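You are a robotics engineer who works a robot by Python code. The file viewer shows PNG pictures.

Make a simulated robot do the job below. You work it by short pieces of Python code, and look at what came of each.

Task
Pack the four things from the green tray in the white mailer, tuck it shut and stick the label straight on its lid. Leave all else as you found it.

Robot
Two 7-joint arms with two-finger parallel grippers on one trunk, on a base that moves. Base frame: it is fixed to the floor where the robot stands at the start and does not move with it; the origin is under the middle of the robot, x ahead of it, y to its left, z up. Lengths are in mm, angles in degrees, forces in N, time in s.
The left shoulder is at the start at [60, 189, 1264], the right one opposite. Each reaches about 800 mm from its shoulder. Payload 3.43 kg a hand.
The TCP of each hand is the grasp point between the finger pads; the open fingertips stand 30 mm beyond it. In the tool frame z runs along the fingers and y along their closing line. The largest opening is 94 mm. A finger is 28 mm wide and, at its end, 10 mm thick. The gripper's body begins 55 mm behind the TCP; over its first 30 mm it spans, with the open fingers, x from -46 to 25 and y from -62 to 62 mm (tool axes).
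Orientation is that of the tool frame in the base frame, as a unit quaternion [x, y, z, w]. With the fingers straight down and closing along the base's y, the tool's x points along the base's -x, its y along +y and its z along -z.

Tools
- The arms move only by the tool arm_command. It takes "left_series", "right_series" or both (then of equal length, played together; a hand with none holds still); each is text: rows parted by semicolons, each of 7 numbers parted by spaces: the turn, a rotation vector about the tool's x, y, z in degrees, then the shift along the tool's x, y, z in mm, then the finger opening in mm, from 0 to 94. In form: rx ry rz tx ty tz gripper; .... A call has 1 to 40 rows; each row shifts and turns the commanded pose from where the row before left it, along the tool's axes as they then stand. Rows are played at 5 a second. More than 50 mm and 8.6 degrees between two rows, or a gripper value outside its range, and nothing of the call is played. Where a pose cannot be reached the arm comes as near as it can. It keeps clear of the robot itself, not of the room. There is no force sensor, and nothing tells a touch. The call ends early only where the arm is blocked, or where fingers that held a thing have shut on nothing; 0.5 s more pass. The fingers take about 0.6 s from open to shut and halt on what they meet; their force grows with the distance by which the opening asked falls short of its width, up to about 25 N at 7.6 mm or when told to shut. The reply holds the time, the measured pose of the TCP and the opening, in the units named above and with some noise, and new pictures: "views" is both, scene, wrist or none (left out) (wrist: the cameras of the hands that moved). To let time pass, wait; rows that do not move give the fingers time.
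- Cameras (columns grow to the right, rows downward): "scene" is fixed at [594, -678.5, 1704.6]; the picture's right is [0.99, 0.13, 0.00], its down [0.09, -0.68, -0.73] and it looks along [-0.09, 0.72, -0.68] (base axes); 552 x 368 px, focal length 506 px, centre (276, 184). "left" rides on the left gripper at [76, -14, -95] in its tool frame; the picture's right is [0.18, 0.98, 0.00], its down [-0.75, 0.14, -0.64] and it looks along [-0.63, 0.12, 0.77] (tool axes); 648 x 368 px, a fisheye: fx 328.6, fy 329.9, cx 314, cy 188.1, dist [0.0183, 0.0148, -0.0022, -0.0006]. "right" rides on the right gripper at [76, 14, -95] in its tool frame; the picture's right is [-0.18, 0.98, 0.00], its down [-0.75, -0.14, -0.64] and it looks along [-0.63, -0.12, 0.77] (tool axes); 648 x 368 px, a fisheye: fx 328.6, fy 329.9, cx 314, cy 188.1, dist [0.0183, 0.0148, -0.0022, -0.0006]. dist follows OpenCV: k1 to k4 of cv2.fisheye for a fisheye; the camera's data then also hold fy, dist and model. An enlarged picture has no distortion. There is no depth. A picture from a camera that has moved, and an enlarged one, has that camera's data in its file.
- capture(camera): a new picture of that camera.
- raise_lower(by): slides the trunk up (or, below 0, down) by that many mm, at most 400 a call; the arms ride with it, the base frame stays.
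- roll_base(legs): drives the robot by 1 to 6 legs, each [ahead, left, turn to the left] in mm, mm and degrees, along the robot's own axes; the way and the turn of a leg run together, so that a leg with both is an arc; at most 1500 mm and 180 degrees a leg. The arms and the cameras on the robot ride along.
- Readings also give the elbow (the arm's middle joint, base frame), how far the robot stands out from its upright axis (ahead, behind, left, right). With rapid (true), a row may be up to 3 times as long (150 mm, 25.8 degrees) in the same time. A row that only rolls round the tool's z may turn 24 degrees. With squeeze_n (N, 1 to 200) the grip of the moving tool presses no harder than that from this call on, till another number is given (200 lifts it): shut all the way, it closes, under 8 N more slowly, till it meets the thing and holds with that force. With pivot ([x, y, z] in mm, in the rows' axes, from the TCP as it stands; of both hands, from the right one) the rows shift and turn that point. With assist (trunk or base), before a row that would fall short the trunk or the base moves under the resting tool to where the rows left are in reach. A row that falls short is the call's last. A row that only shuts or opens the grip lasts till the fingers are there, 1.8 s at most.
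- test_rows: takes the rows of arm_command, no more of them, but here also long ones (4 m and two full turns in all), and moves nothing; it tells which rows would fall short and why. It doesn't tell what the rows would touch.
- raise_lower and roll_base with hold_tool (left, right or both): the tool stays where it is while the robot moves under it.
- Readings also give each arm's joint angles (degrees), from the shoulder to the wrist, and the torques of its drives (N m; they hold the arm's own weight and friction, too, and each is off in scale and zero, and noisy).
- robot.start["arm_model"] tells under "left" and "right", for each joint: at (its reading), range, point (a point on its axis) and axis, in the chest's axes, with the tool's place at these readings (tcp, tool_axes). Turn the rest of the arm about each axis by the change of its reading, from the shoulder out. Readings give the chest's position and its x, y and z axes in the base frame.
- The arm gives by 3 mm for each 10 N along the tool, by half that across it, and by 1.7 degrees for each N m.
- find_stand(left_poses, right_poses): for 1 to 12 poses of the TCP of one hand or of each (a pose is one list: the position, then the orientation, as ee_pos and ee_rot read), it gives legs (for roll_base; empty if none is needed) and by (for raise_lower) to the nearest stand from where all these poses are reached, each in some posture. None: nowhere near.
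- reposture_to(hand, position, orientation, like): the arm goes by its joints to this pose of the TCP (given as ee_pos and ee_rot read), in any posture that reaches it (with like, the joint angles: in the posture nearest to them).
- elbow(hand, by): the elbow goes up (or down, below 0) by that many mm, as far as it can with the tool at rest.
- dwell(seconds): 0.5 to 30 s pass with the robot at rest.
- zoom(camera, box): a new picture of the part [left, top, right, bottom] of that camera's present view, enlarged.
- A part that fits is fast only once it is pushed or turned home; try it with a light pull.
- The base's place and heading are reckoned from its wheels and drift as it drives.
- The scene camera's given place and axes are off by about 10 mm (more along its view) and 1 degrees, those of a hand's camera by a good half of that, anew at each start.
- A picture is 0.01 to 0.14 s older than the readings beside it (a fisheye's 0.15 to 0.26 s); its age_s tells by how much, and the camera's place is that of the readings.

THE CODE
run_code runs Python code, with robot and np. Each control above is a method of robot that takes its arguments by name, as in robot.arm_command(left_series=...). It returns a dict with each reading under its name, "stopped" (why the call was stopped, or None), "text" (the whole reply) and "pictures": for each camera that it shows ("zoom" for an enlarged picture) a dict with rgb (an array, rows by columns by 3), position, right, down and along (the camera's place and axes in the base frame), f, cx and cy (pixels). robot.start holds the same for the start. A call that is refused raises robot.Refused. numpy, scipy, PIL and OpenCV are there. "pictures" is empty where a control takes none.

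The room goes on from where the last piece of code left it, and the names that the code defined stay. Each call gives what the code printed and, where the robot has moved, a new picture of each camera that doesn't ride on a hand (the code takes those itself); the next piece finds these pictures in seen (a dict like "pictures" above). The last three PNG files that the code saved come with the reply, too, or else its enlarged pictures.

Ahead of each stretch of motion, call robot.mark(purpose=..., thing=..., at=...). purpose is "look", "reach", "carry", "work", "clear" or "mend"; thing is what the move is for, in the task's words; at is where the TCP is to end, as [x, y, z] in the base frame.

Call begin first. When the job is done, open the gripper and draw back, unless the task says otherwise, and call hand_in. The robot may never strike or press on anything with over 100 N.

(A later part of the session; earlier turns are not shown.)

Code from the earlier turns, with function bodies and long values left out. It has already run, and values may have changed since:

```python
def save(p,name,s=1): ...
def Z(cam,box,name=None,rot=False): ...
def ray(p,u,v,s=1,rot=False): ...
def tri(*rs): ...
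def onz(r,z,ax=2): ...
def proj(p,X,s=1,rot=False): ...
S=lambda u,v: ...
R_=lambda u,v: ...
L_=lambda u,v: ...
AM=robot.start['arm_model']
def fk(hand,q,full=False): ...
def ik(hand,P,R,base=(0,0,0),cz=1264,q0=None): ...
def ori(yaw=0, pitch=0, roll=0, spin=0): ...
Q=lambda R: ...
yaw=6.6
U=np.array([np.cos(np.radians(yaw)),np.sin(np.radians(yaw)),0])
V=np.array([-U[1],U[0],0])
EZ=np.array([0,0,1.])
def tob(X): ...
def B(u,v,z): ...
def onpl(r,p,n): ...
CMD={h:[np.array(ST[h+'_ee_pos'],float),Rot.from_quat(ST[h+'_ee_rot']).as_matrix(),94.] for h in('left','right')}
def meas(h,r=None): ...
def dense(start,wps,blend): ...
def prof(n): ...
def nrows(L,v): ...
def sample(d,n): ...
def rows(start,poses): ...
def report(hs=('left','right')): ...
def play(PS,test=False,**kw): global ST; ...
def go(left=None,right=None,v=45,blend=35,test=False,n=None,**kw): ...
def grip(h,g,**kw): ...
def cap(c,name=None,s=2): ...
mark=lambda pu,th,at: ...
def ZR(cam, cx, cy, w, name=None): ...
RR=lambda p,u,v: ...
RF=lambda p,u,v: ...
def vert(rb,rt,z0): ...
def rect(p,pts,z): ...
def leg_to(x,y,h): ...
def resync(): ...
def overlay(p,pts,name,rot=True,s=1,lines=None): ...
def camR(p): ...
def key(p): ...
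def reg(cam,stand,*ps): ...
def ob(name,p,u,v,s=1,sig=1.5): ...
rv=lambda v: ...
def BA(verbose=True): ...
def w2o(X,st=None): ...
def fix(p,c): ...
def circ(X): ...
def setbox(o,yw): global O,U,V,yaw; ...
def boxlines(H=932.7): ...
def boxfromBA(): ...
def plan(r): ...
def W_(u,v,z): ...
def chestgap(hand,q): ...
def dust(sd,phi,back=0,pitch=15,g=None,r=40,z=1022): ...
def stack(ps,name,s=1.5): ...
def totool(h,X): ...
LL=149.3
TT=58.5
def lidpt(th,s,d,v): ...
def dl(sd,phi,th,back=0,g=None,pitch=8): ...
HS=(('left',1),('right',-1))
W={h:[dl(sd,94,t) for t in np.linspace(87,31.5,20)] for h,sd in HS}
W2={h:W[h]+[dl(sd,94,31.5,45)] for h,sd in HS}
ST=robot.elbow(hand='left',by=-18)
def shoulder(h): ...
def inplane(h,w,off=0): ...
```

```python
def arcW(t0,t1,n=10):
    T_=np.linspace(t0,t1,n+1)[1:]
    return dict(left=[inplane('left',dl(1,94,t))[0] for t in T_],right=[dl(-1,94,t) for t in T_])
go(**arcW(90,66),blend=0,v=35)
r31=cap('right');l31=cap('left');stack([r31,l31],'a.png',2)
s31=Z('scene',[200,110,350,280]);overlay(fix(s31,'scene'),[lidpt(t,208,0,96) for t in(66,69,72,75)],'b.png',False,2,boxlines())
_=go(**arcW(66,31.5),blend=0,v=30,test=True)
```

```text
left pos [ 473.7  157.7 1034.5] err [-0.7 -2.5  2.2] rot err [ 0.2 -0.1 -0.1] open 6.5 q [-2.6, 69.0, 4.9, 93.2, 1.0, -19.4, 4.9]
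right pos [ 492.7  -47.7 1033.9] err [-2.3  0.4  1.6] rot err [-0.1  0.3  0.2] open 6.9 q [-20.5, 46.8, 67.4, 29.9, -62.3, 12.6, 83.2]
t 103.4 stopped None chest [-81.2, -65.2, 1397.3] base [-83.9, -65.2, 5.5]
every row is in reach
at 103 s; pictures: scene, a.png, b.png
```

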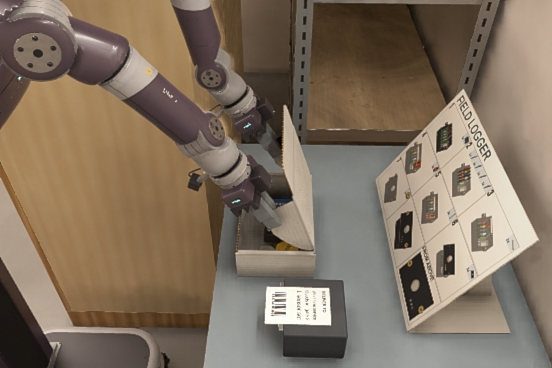

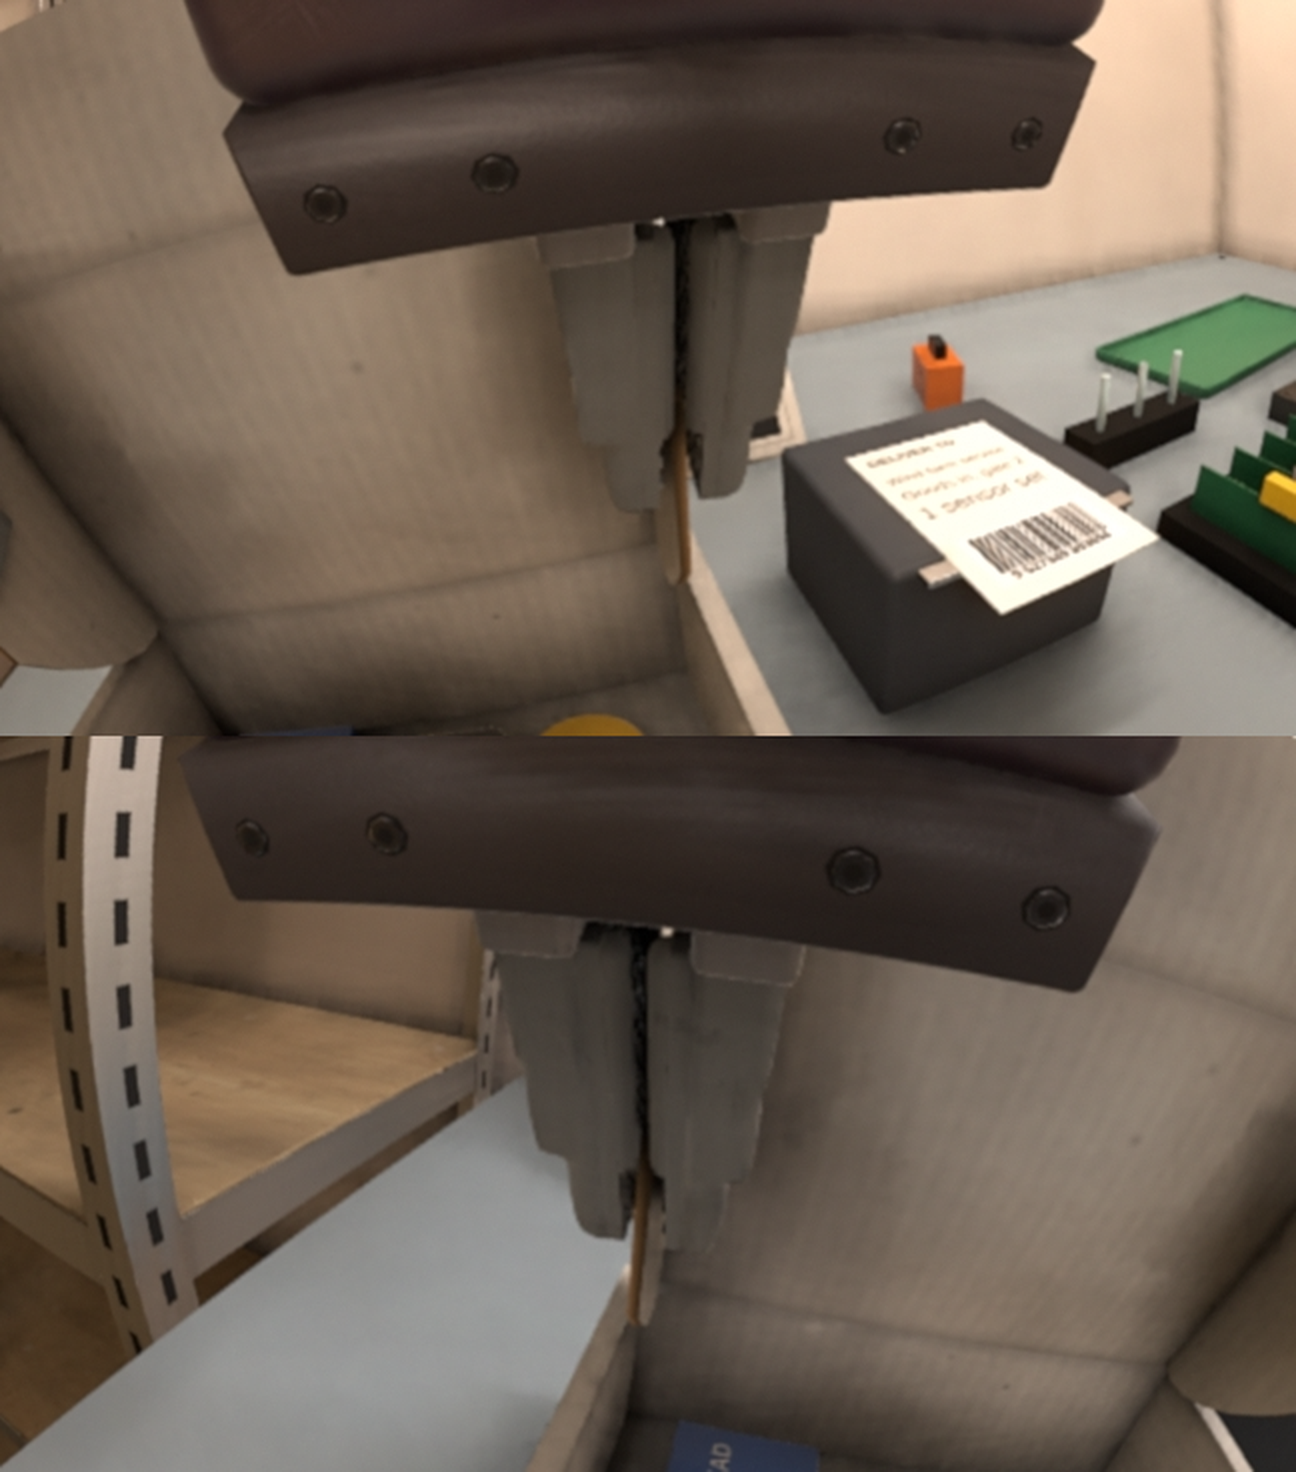

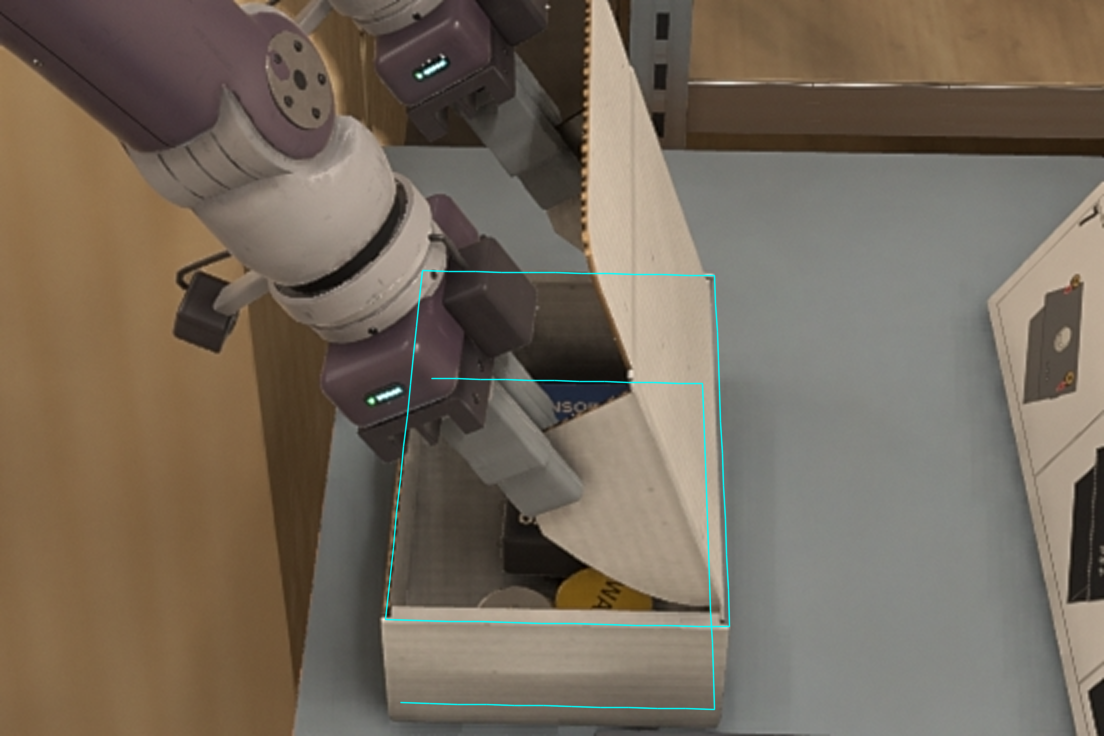

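```python
go(**arcW(66,31.5),blend=0,v=30)
r32=cap('right');l32=cap('left');stack([r32,l32],'a.png',2)
def lidlines(th,phi=0):
    a=np.radians(phi);tp=lambda r,v:lidpt(th,LL+r*np.cos(a),r*np.sin(a),v)
    return [[lidpt(th,0,0,107),lidpt(th,LL,0,107),lidpt(th,LL,0,-107),lidpt(th,0,0,-107)],[tp(0,105),tp(TT,96),tp(TT,-96),tp(0,-105)]]
s32=Z('scene',[190,130,340,290]);overlay(fix(s32,'scene'),None,'b.png',False,2,boxlines()[:1]+lidlines(37))
for h in CMD:
    p,R=meas(h);print(tob(p+R@[14,0,30]))
```

```text
left pos [434.3 154.9 964.9] err [-1.  -1.6  1.8] rot err [ 0.1 -0.   0.3] open 6.5 q [-3.1, 87.4, 20.3, 82.0, 1.0, -76.6, 5.0]
right pos [454.  -52.1 963.8] err [-1.9 -0.1  0.7] rot err [0.2 0.4 0.2] open 7.0 q [-27.5, 72.0, 82.4, 3.2, -144.4, 47.3, 170.0]
t 105.9 stopped None chest [-79.7, -64.2, 1392.9] base [-83.9, -65.2, 5.5]
[-33.8 101.7 940.2]
[ -34.8 -103.5  938.9]
at 106 s; pictures: scene, a.png, b.png
```

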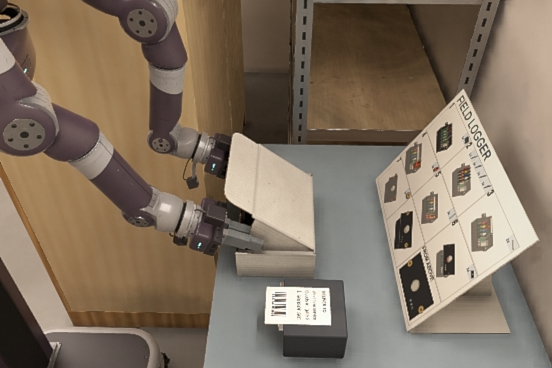

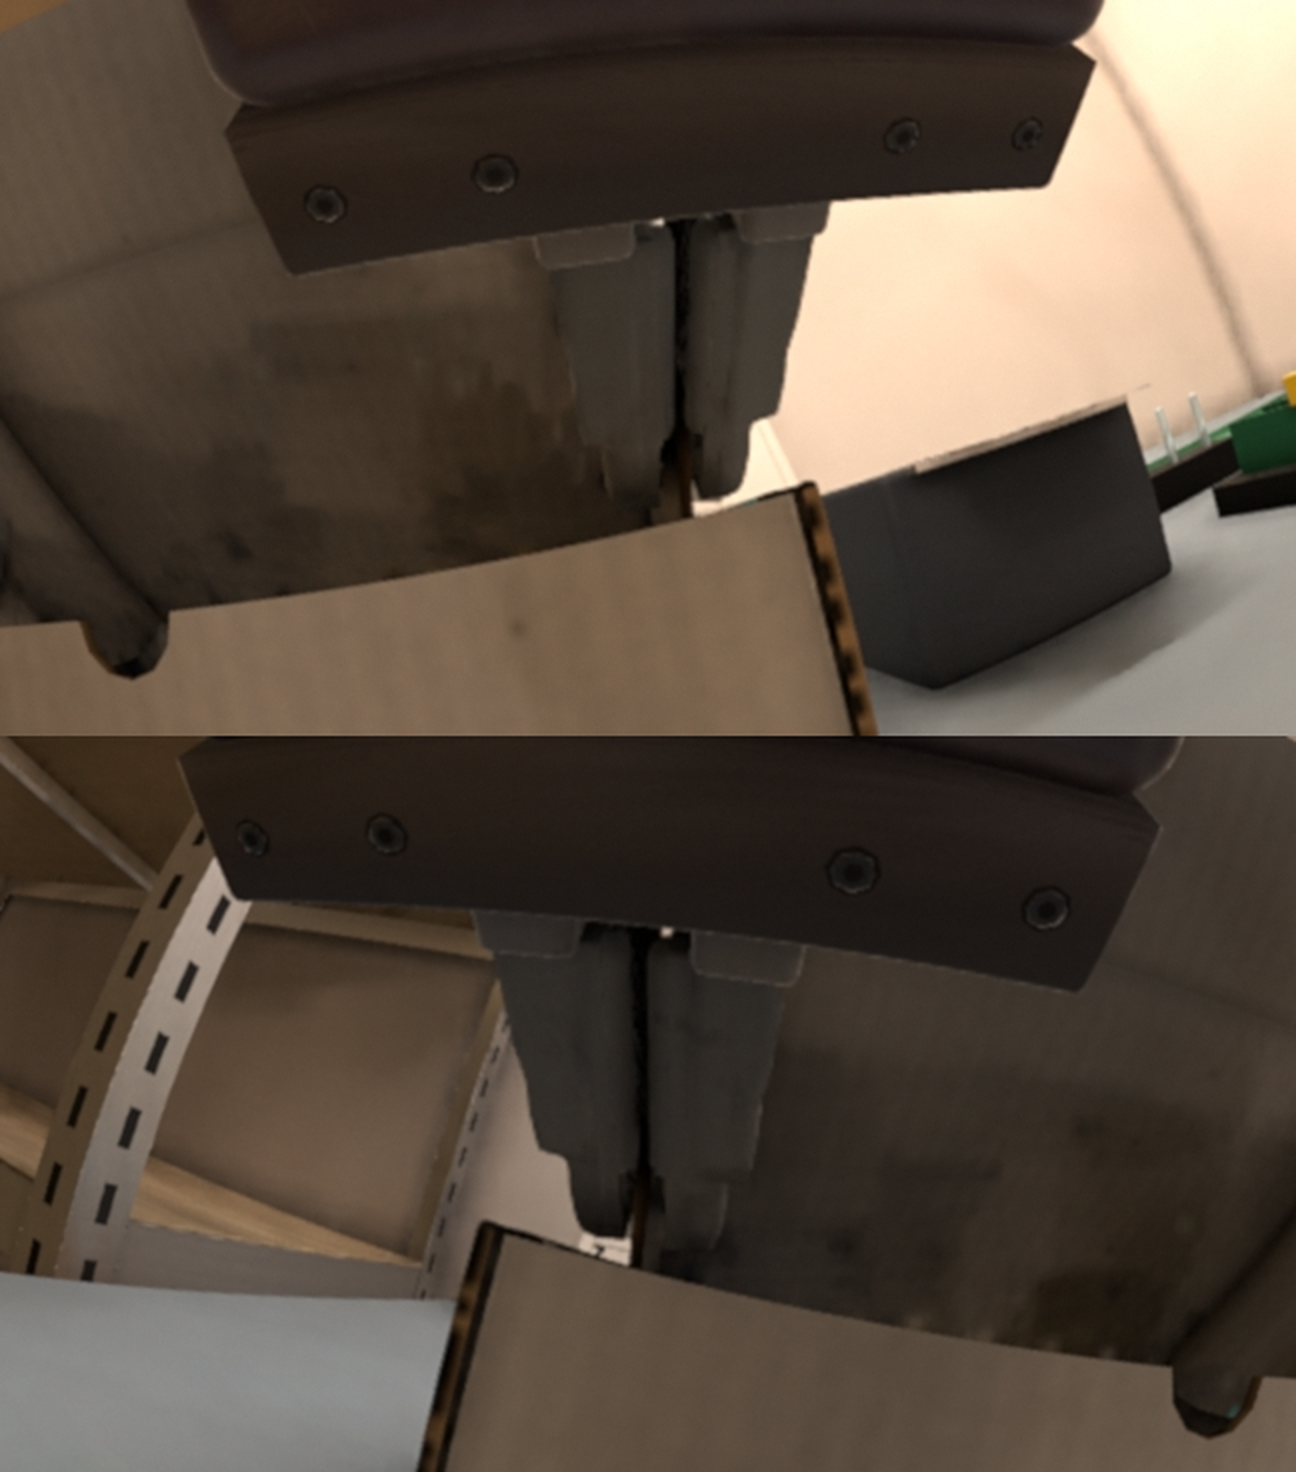

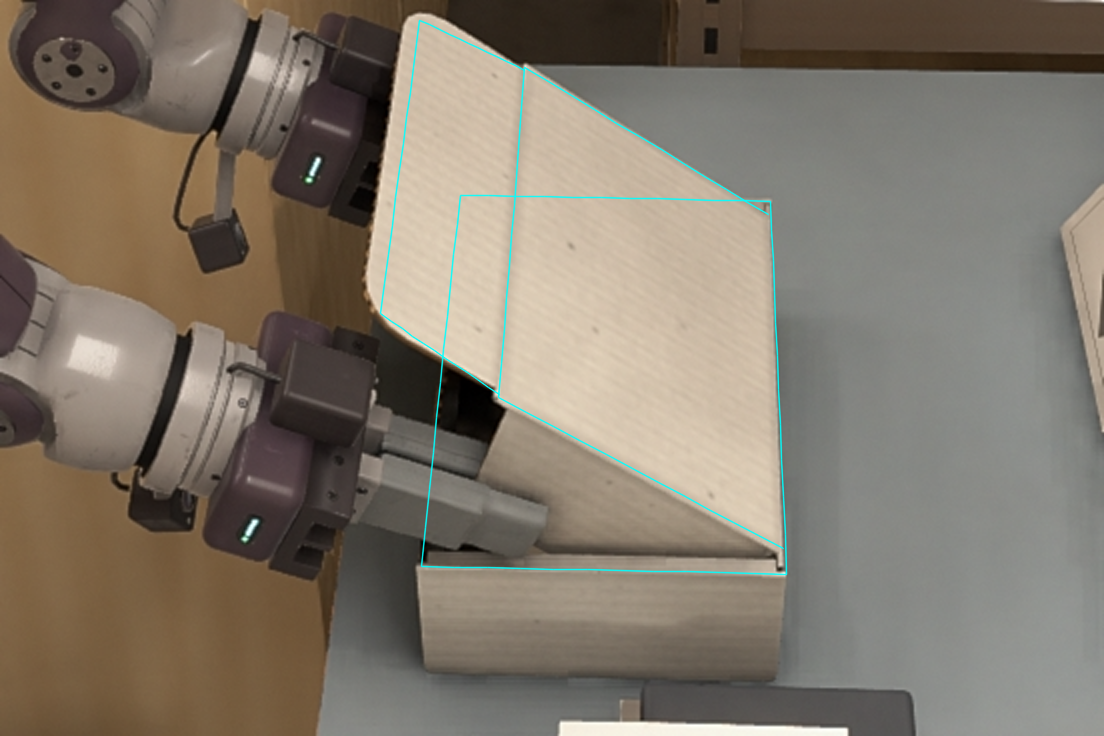

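```python
f=fix(s32,'scene');th=37
n=lidpt(th,0,1,0)-lidpt(th,0,0,0);es=lidpt(th,1,0,0)-lidpt(th,0,0,0)
for a in [(400,40),(370,270),(513,220)]:
    X=onpl(ray(f,*a,2),lidpt(th,0,-1.2,0),n);print((X-lidpt(th,0,0,0))@es,tob(X))
TT=65
pr,Rr,_=CMD['right']
for name,wp in [('axis',[(pr-42*Rr[:,2],Rr)]),('horiz',[(pr-42*U,Rr)]),('axis,pitch-8',[(pr-42*Rr[:,2]-3*EZ,rv(V*8)@Rr)]),('horiz pitch -12',[(pr-42*U+6*EZ,rv(V*12)@Rr)]),('horiz pitch -12 yaw',[(pr-42*U+6*EZ-5*V,rv(EZ*10)@rv(V*12)@Rr)])]:
    print(name,end=': ');go(right=wp,test=True,v=12)
```

```text
216.74814963392566 [ -96.    72.4 1065.9]
215.35235135741232 [ -94.9  -76.9 1065.1]
149.7127758846703 [ -42.4   -1.6 1025.6]
axis: right hand would fall short: row 5, 6 (row 5: the arm would meet the robot's body; short by 6.0 mm and 0.0 degrees; another posture of the arm reaches the last pose; with assist the robot looks for a place from which the rows are in reach)
horiz: right hand would fall short: row 4, 5, 6 (row 4: the arm would meet the robot's body; short by 4.0 mm and 0.0 degrees; another posture of the arm reaches the last pose; with assist the robot looks for a place from which the rows are in reach)
axis,pitch-8: every row is in reach
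horiz pitch -12: every row is in reach
horiz pitch -12 yaw: right hand would fall short: row 8 (row 8: joint 3, 7 at its end (1 is at the shoulder); short by 5.0 mm and 2.0 degrees; another posture of the arm reaches the last pose; with assist the robot looks for a place from which the rows are in reach)
at 106 s; pictures: scene
```

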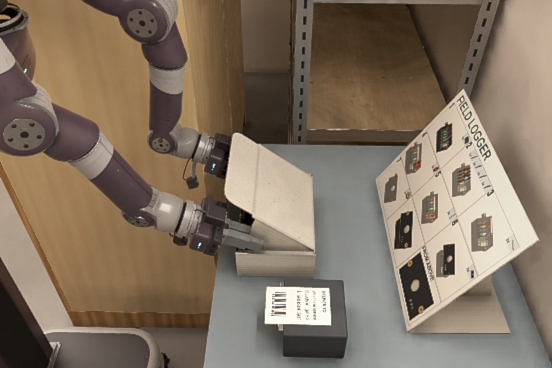

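```python
TT=66
def tipw(h,u,v,z,pitch,g=None,x=0):
    c=B(u,v,z);d=c-shoulder(h);ay=np.degrees(np.arctan2(d[1],d[0]));R=ori(ay,pitch,0,(yaw-ay)*np.cos(np.radians(pitch)))
    return (c-R@[x,0,30],R,g)
PT=24;VT=48
def tuckpt(th,phi,r,v,out=1.2):
    a=np.radians(phi);return lidpt(th,LL+r*np.cos(a)+out*np.sin(a),r*np.sin(a)-out*np.cos(a),v)
def tk(th,phi,up=0):
    if phi-th<PT: c=tob(tuckpt(th,phi,TT,VT));x=-2
    else: c=tob(tuckpt(th,phi,TT-11,VT));x=-13
    return tipw('left',c[0],c[1],c[2]+up+0.7,PT,None,x)
p_,R_l,_=CMD['left']
wl=[(p_-40*U+5*EZ,rv(V*6)@R_l,14),tipw('left',-106,90,978,35,10),tipw('left',-124,68,1030,25,6),tipw('left',-119,52,1072,PT,6),tk(37,0,8)]
go(left=wl+[tk(37,a) for a in(0,15)]+[tk(np.interp(a,[15,60,108],[37,31,27]),a) for a in range(20,109,4)],test=True,blend=10)
mark('clear','side flaps of the white mailer',wl[0][0])
grip('left',14,squeeze_n=200)
s33=Z('scene',[190,130,340,290]);l33=cap('left','c.png')
```

```text
every row is in reach
left pos [433.6 154.3 962.2] err [-1.7 -2.2 -0.9] rot err [0.1 0.1 0.4] open 13.8 q [-3.1, 87.8, 20.2, 81.7, 1.0, -76.4, 5.0]
t 107.1 stopped None chest [-79.7, -64.4, 1392.9] base [-83.9, -65.2, 5.5]
at 107 s; pictures: scene, c.png
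```

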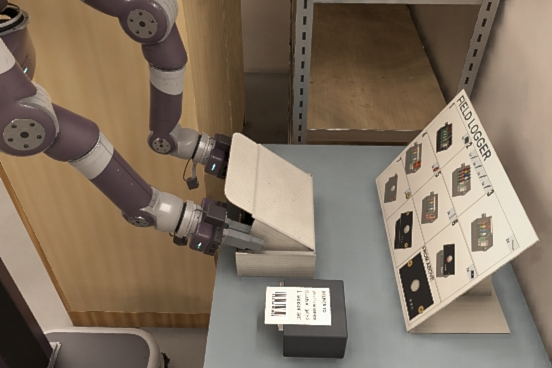

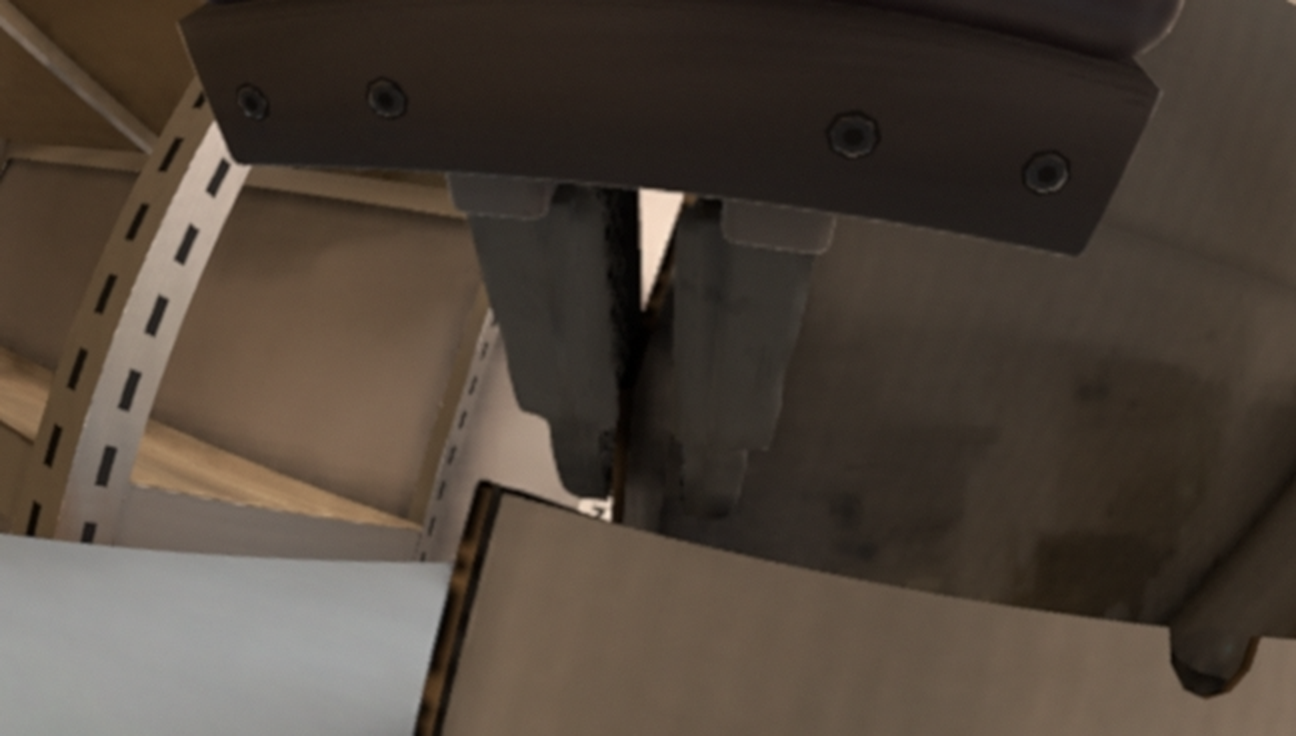

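```python
wl[0]=(wl[0][0]+2*V,wl[0][1],28)
mark('reach','tuck flap of the white mailer',wl[-1][0])
st=[CMD['left'][0]+2*V+1*EZ,CMD['left'][1],28]
d=dense(st,wl,15)
play({'left':[st,st]+sample(d,nrows(d[0][-1],40))})
l34=cap('left','a.png');r34=cap('right','c.png')
s34=Z('scene',[180,100,340,290]);overlay(fix(s34,'scene'),None,'b.png',False,2,boxlines()[:1]+lidlines(37))
```

```text
left pos [ 387.8   93.1 1099. ] err [ 0.8 -3.4 -1.3] rot err [ 0.1 -0.2 -0.2] open 6.2 q [-10.5, 47.4, 12.3, 112.1, 1.1, -16.1, 8.3]
t 110.0 stopped None chest [-80.0, -65.0, 1392.5] base [-83.8, -65.2, 5.5]
at 110 s; pictures: scene, a.png, c.png, b.png
```

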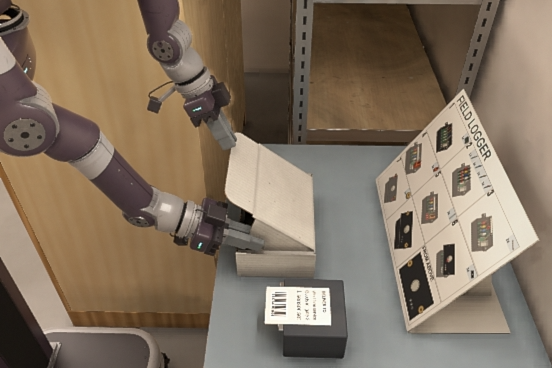

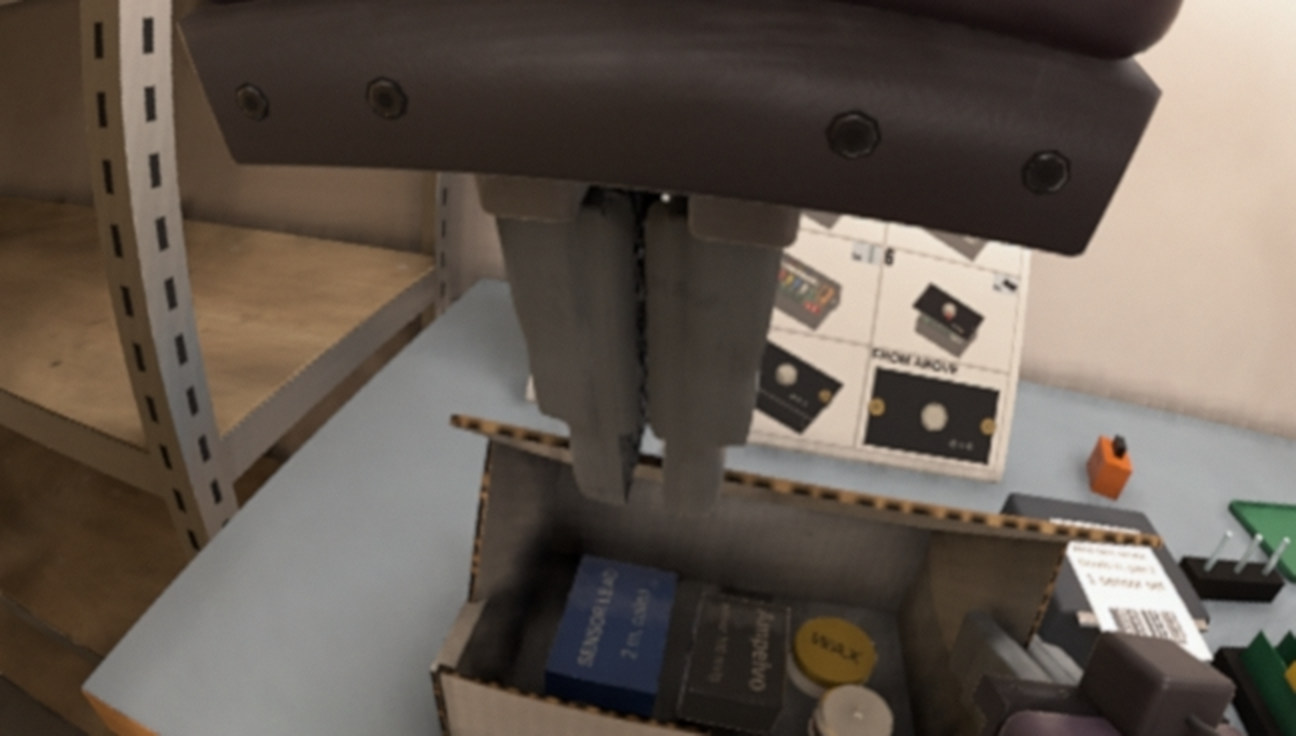

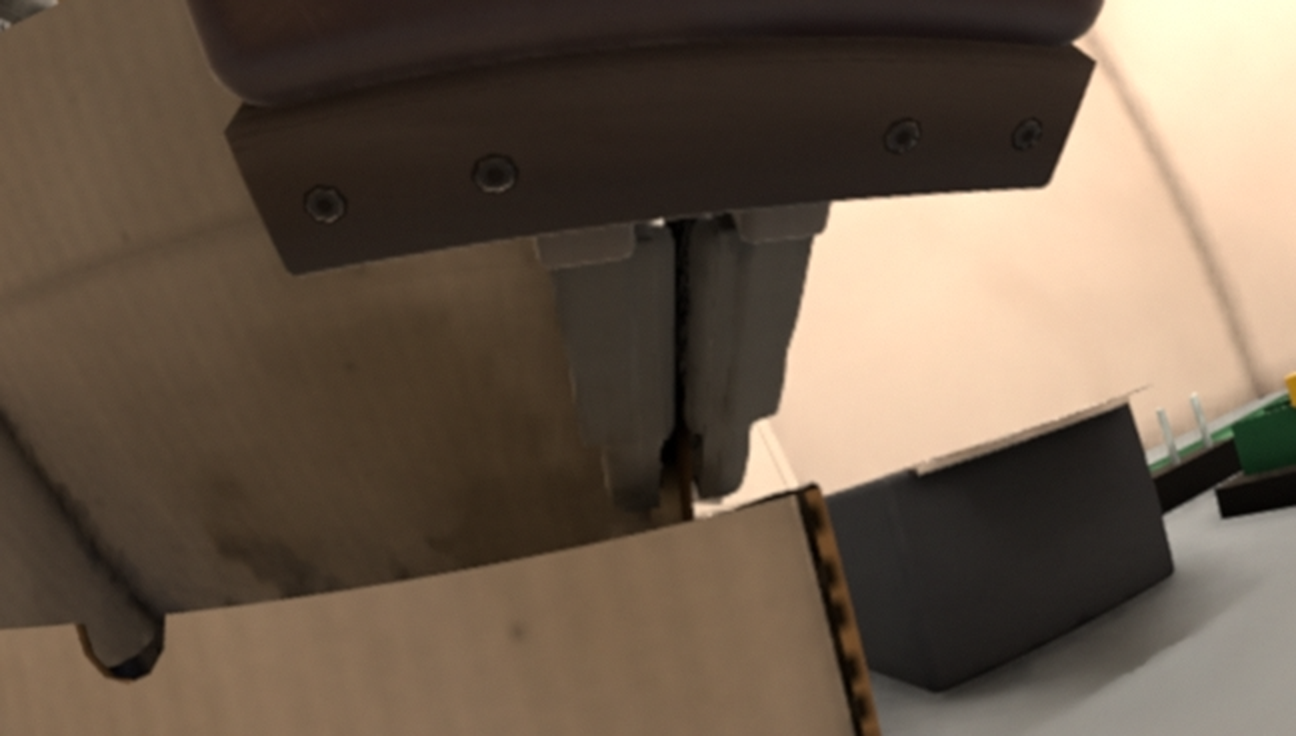

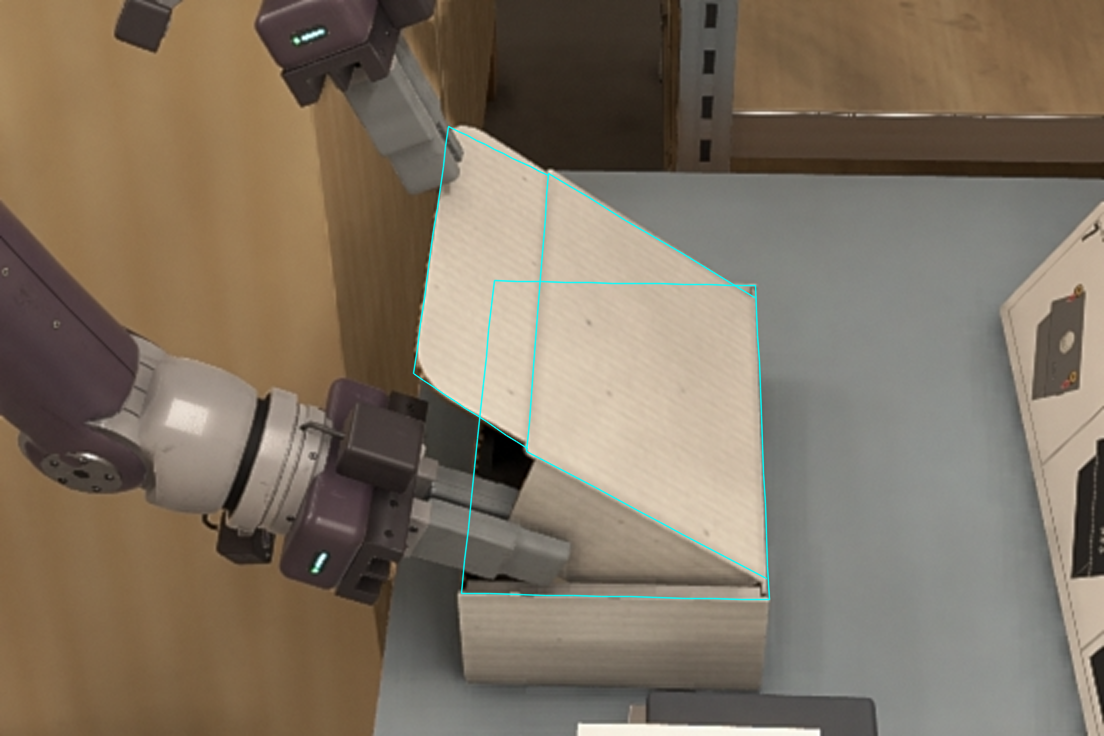

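```python
mark('work','tuck flap of the white mailer',tk(27,108)[0])
go(left=[tk(37,0,1),tk(37,7,1),tk(37,14,1)],v=8,blend=0)
l35=cap('left','a.png')
s35=Z('scene',[180,100,340,290]);overlay(fix(s35,'scene'),None,'b.png',False,2,boxlines()[:1]+lidlines(37,14))
pr,Rr,_=CMD['right']
def tipr(u,v,z,yw,pitch,g=None,spin=0):
    R=ori(yw,pitch,0,spin);return (B(u,v,z)-30*R[:,2],R,g)
wr=[(pr-43*U+5*EZ-2*V,rv(V*12)@Rr,28),tipr(-80,-168,960,yaw,45,20),tipr(-62,-172,1045,yaw+4,18,10),tipw('right',-32,-72,1043,12,6)]
_=go(right=wr+[tipw('right',-45,-72,1000,12),tipw('right',-50,-72,936,8)],test=True,blend=12,v=40)
```

```text
left pos [ 377.7   93.8 1080.5] err [-1.  -1.9  1. ] rot err [ 0.2 -0.3 -0. ] open 6.1 q [-10.8, 49.6, 14.0, 111.6, 1.4, -19.6, 8.4]
t 111.1 stopped None chest [-80.5, -65.3, 1392.5] base [-83.9, -65.2, 5.5]
every row is in reach
at 111 s; pictures: scene, a.png, b.png
```

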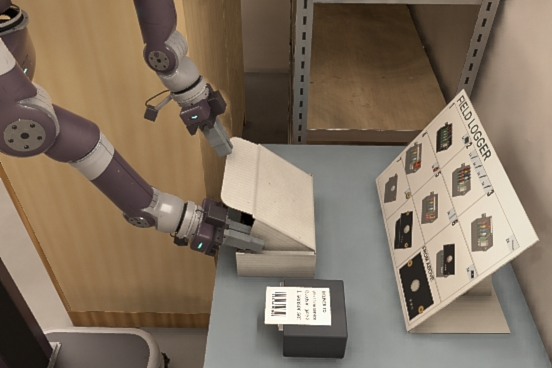

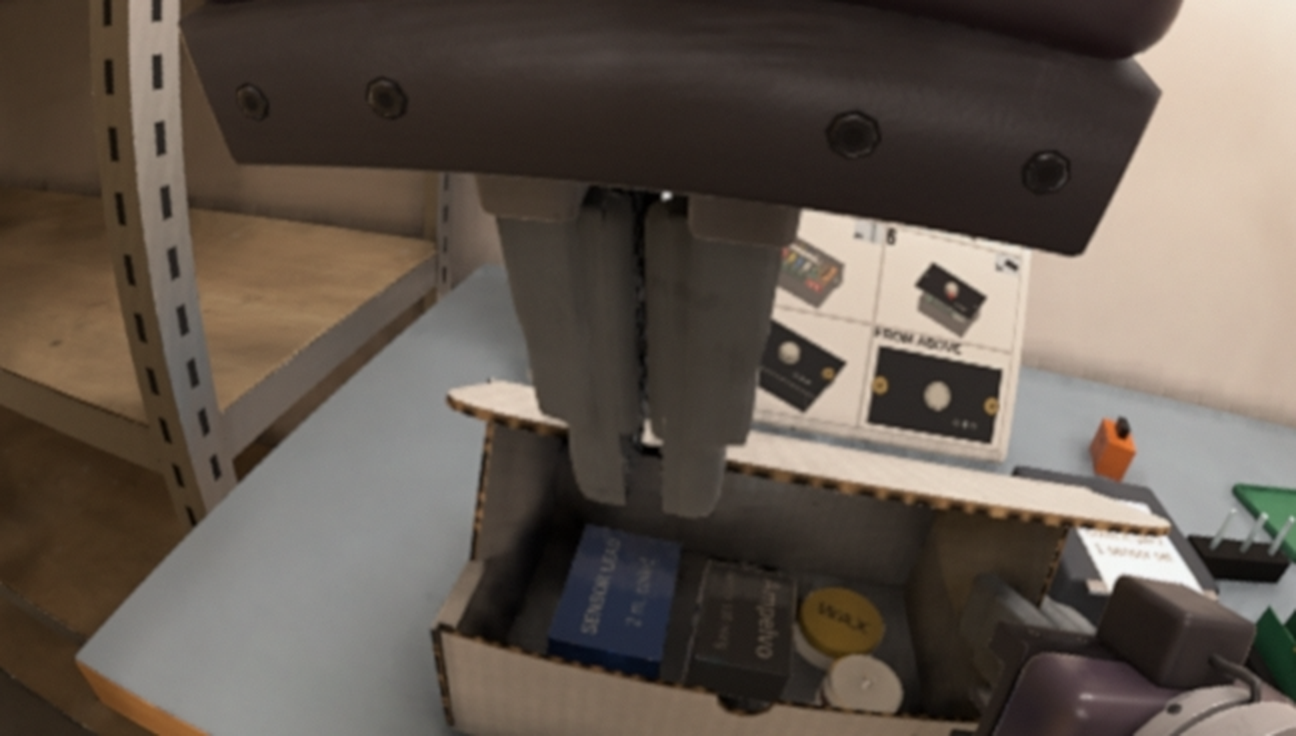

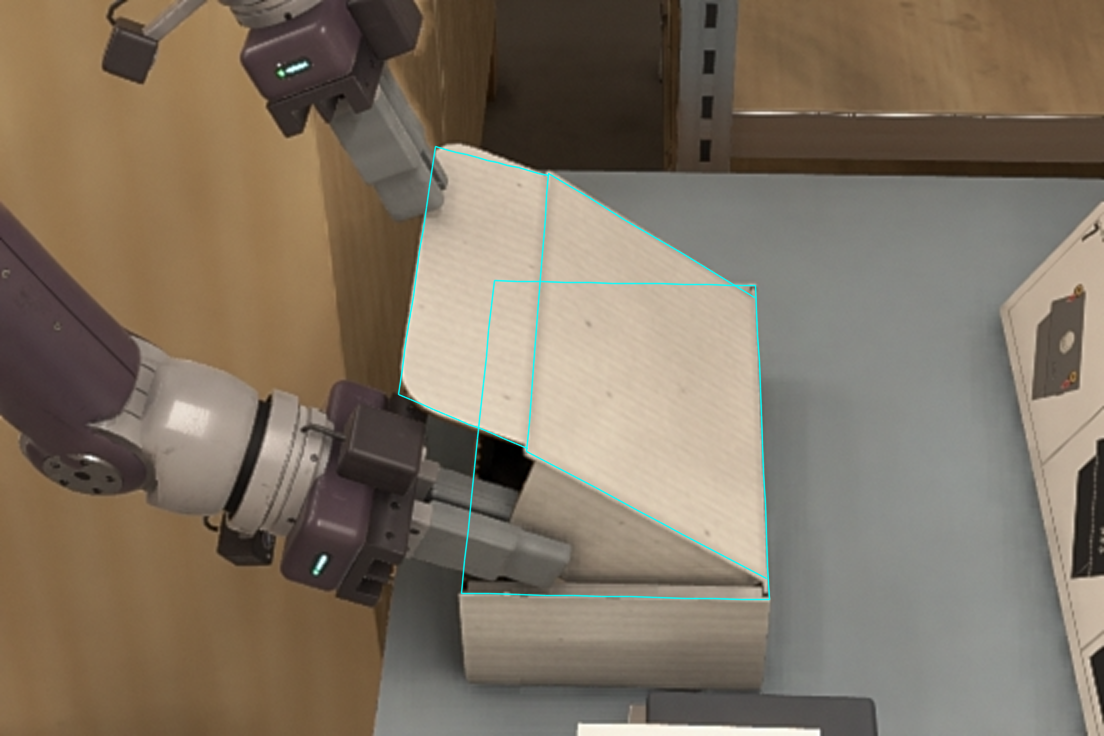

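```python
mark('clear','side flaps of the white mailer',wr[0][0])
st=[CMD['right'][0]-2*V+1*EZ,CMD['right'][1],28]
play({'right':[st,st]},squeeze_n=200)
l36=cap('left','a.png')
s36=Z('scene',[180,100,340,290]);overlay(fix(s36,'scene'),None,'b.png',False,2,boxlines()[:1]+lidlines(37,14))
```

```text
right pos [455.4 -53.3 965.9] err [-0.7  0.6  1.8] rot err [-0.3  0.1  0.3] open 28.2 q [-27.3, 71.9, 80.4, 6.5, -144.9, 48.2, 170.3]
t 111.9 stopped None chest [-82.1, -65.8, 1392.4] base [-83.9, -65.2, 5.5]
at 112 s; pictures: scene, a.png, b.png
```

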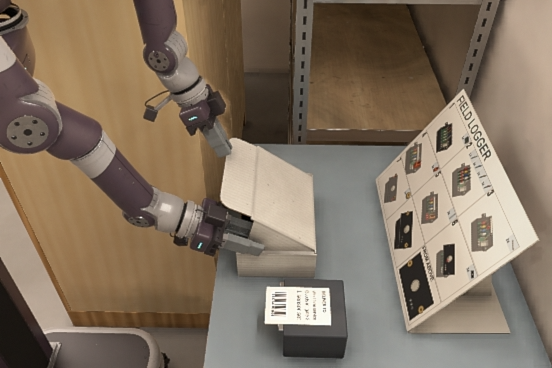

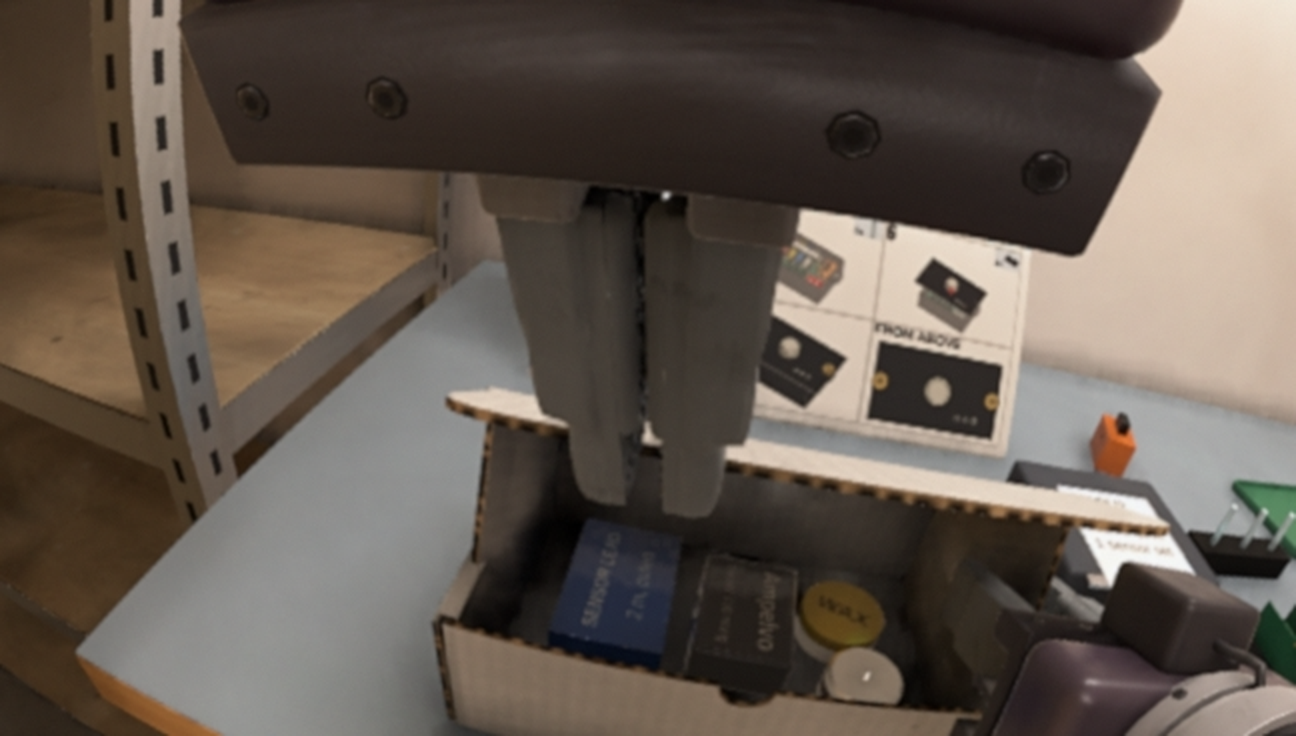

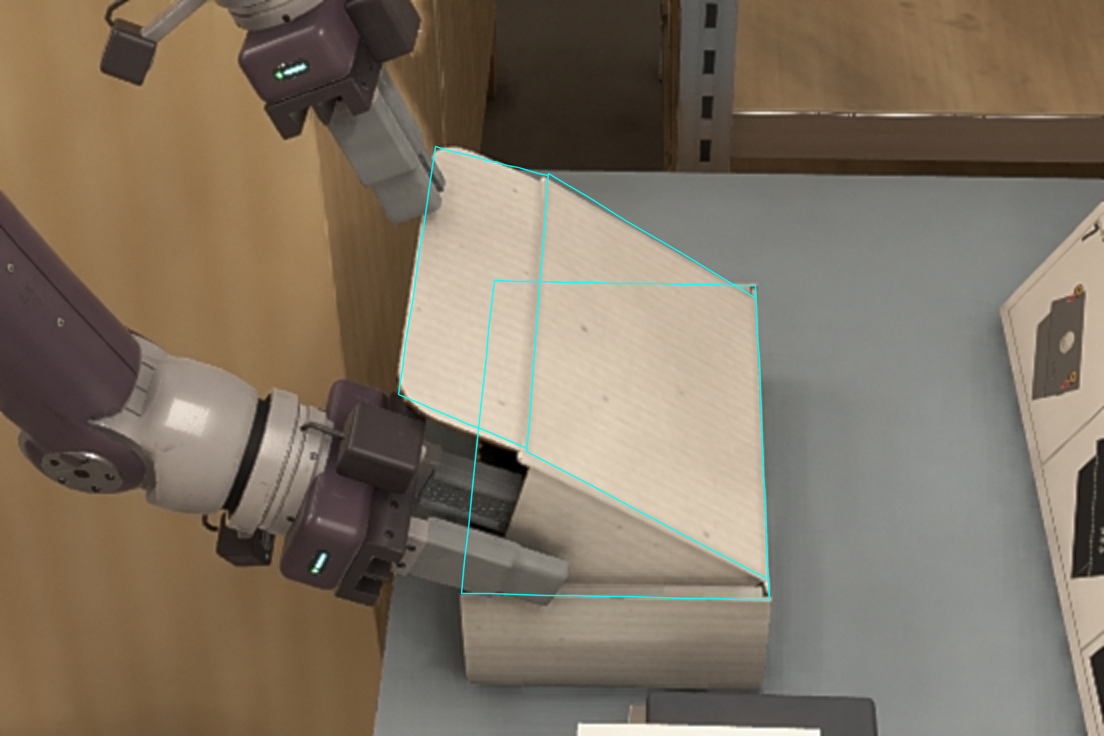

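```python
go(right=wr[:2],blend=12,v=40)
s37=Z('scene',[180,100,340,290]);overlay(fix(s37,'scene'),None,'c.png',False,2,boxlines()[:1]+lidlines(37,14))
mark('work','tuck flap of the white mailer',tk(27,108)[0])
thf=lambda a:np.interp(a,[14,60,108],[37,32,27])
go(left=[tk(thf(a),a) for a in(18,22,26,30,34)],v=8,blend=0)
l38=cap('left','a.png')
s38=Z('scene',[180,100,340,290]);overlay(fix(s38,'scene'),None,'b.png',False,2,boxlines()[:1]+lidlines(thf(34),34))
```

```text
right pos [ 415.3 -118.7  980.1] err [-0.5  1.1 -1.1] rot err [ 0.  -0.1  0.1] open 19.0 q [-16.8, 41.9, 96.0, 25.7, -155.6, 29.6, 170.5]
t 113.6 stopped None chest [-80.9, -65.5, 1398.0] base [-83.9, -65.2, 5.5]
left pos [ 367.3   91.7 1049.4] err [-2.4 -3.2  0.2] rot err [ 0.2  0.  -0. ] open 6.2 q [-11.1, 52.5, 20.7, 105.8, 1.5, -23.0, 8.6]
t 115.2 stopped None chest [-81.1, -65.3, 1397.9] base [-83.9, -65.2, 5.5]
at 115 s; pictures: scene, c.png, a.png, b.png
```

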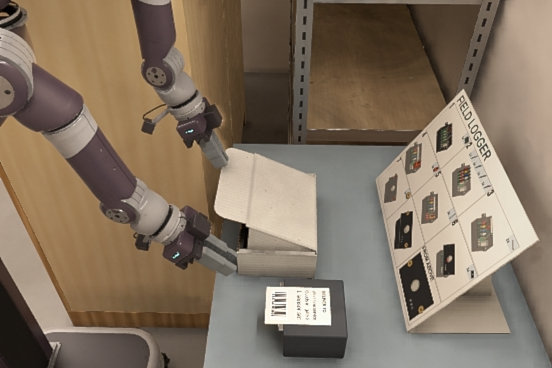

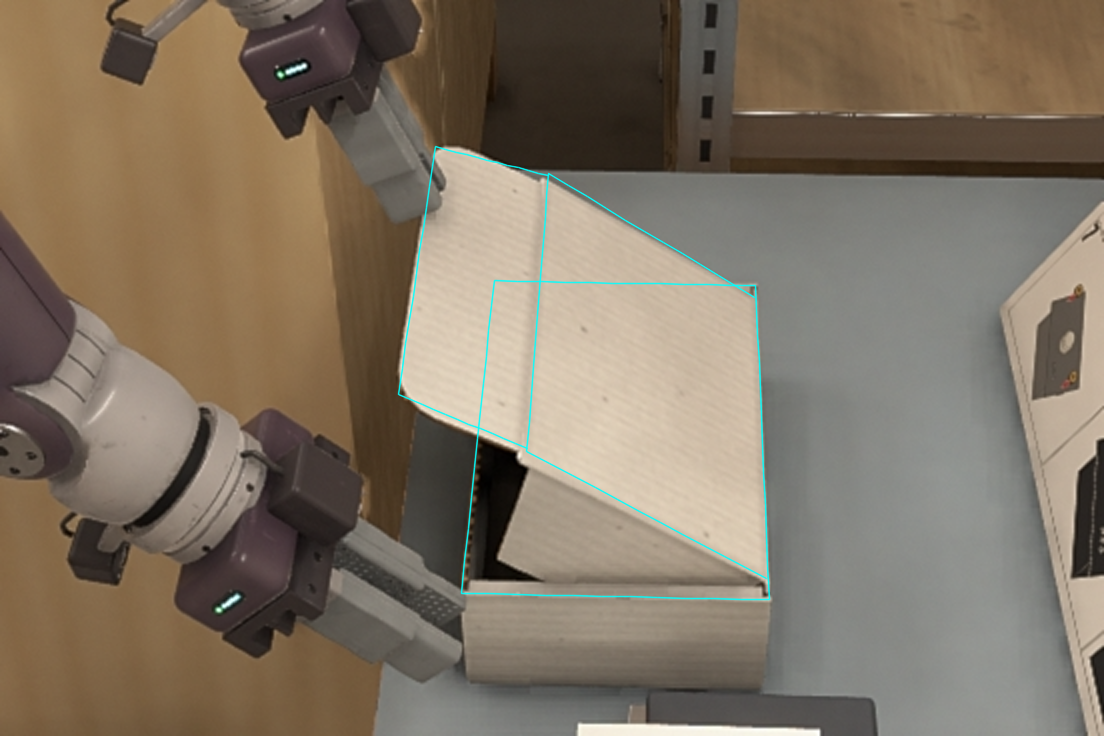

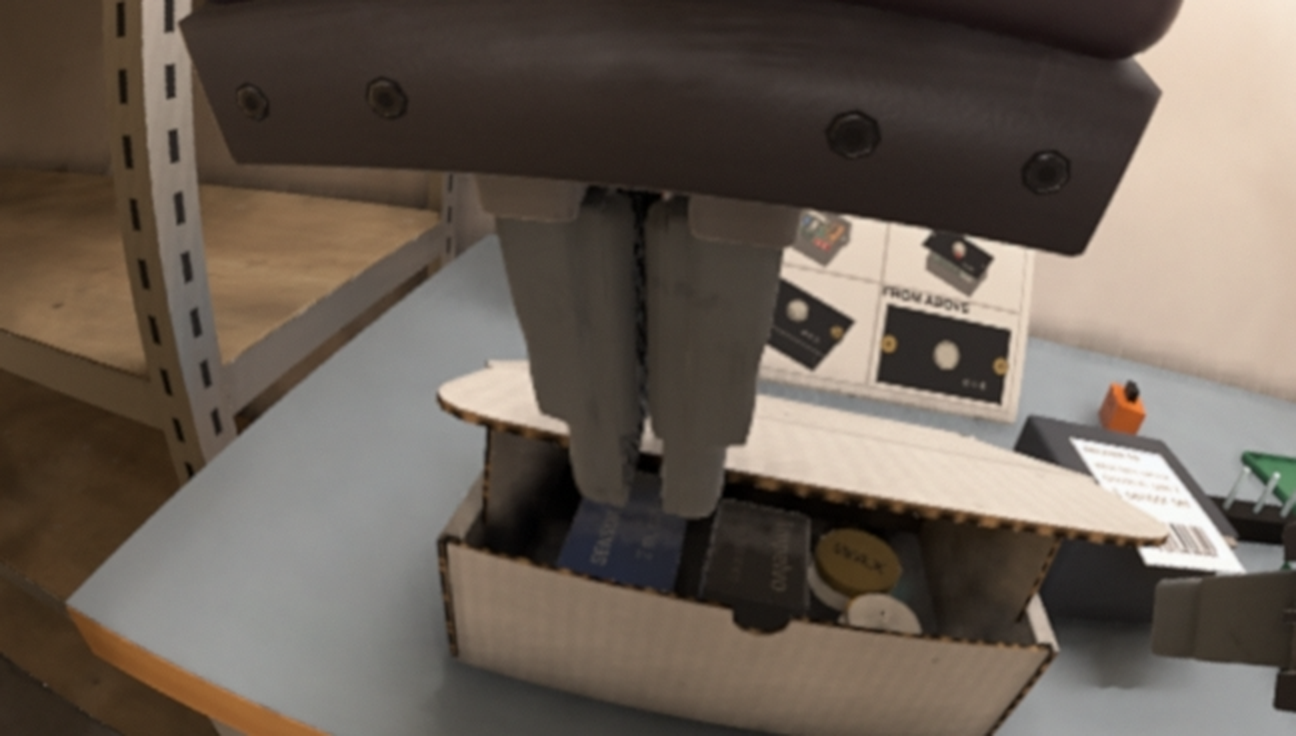

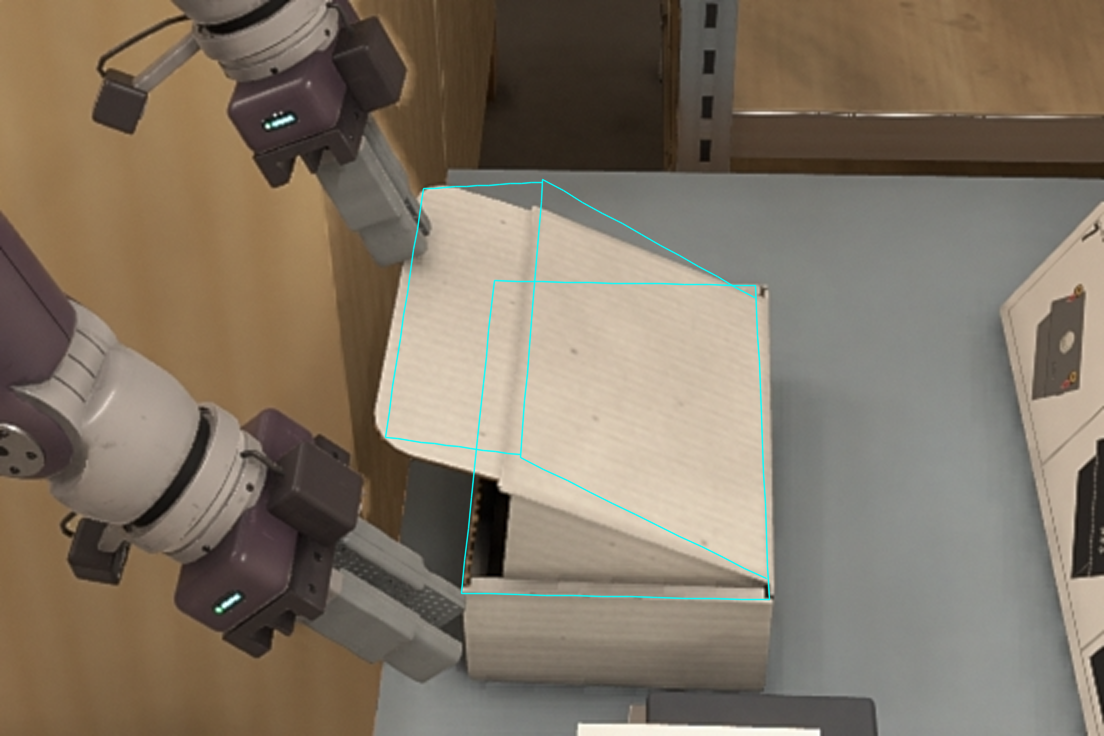

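```python
l39=ZR('left',800,420,740);overlay(l39,None,'a.png',s=2)
s39=Z('scene',[205,145,325,280]);overlay(s39,None,'b.png',False,2)
r39=cap('right','c.png')
```

```text
at 115 s; pictures: a.png, b.png, c.png
```

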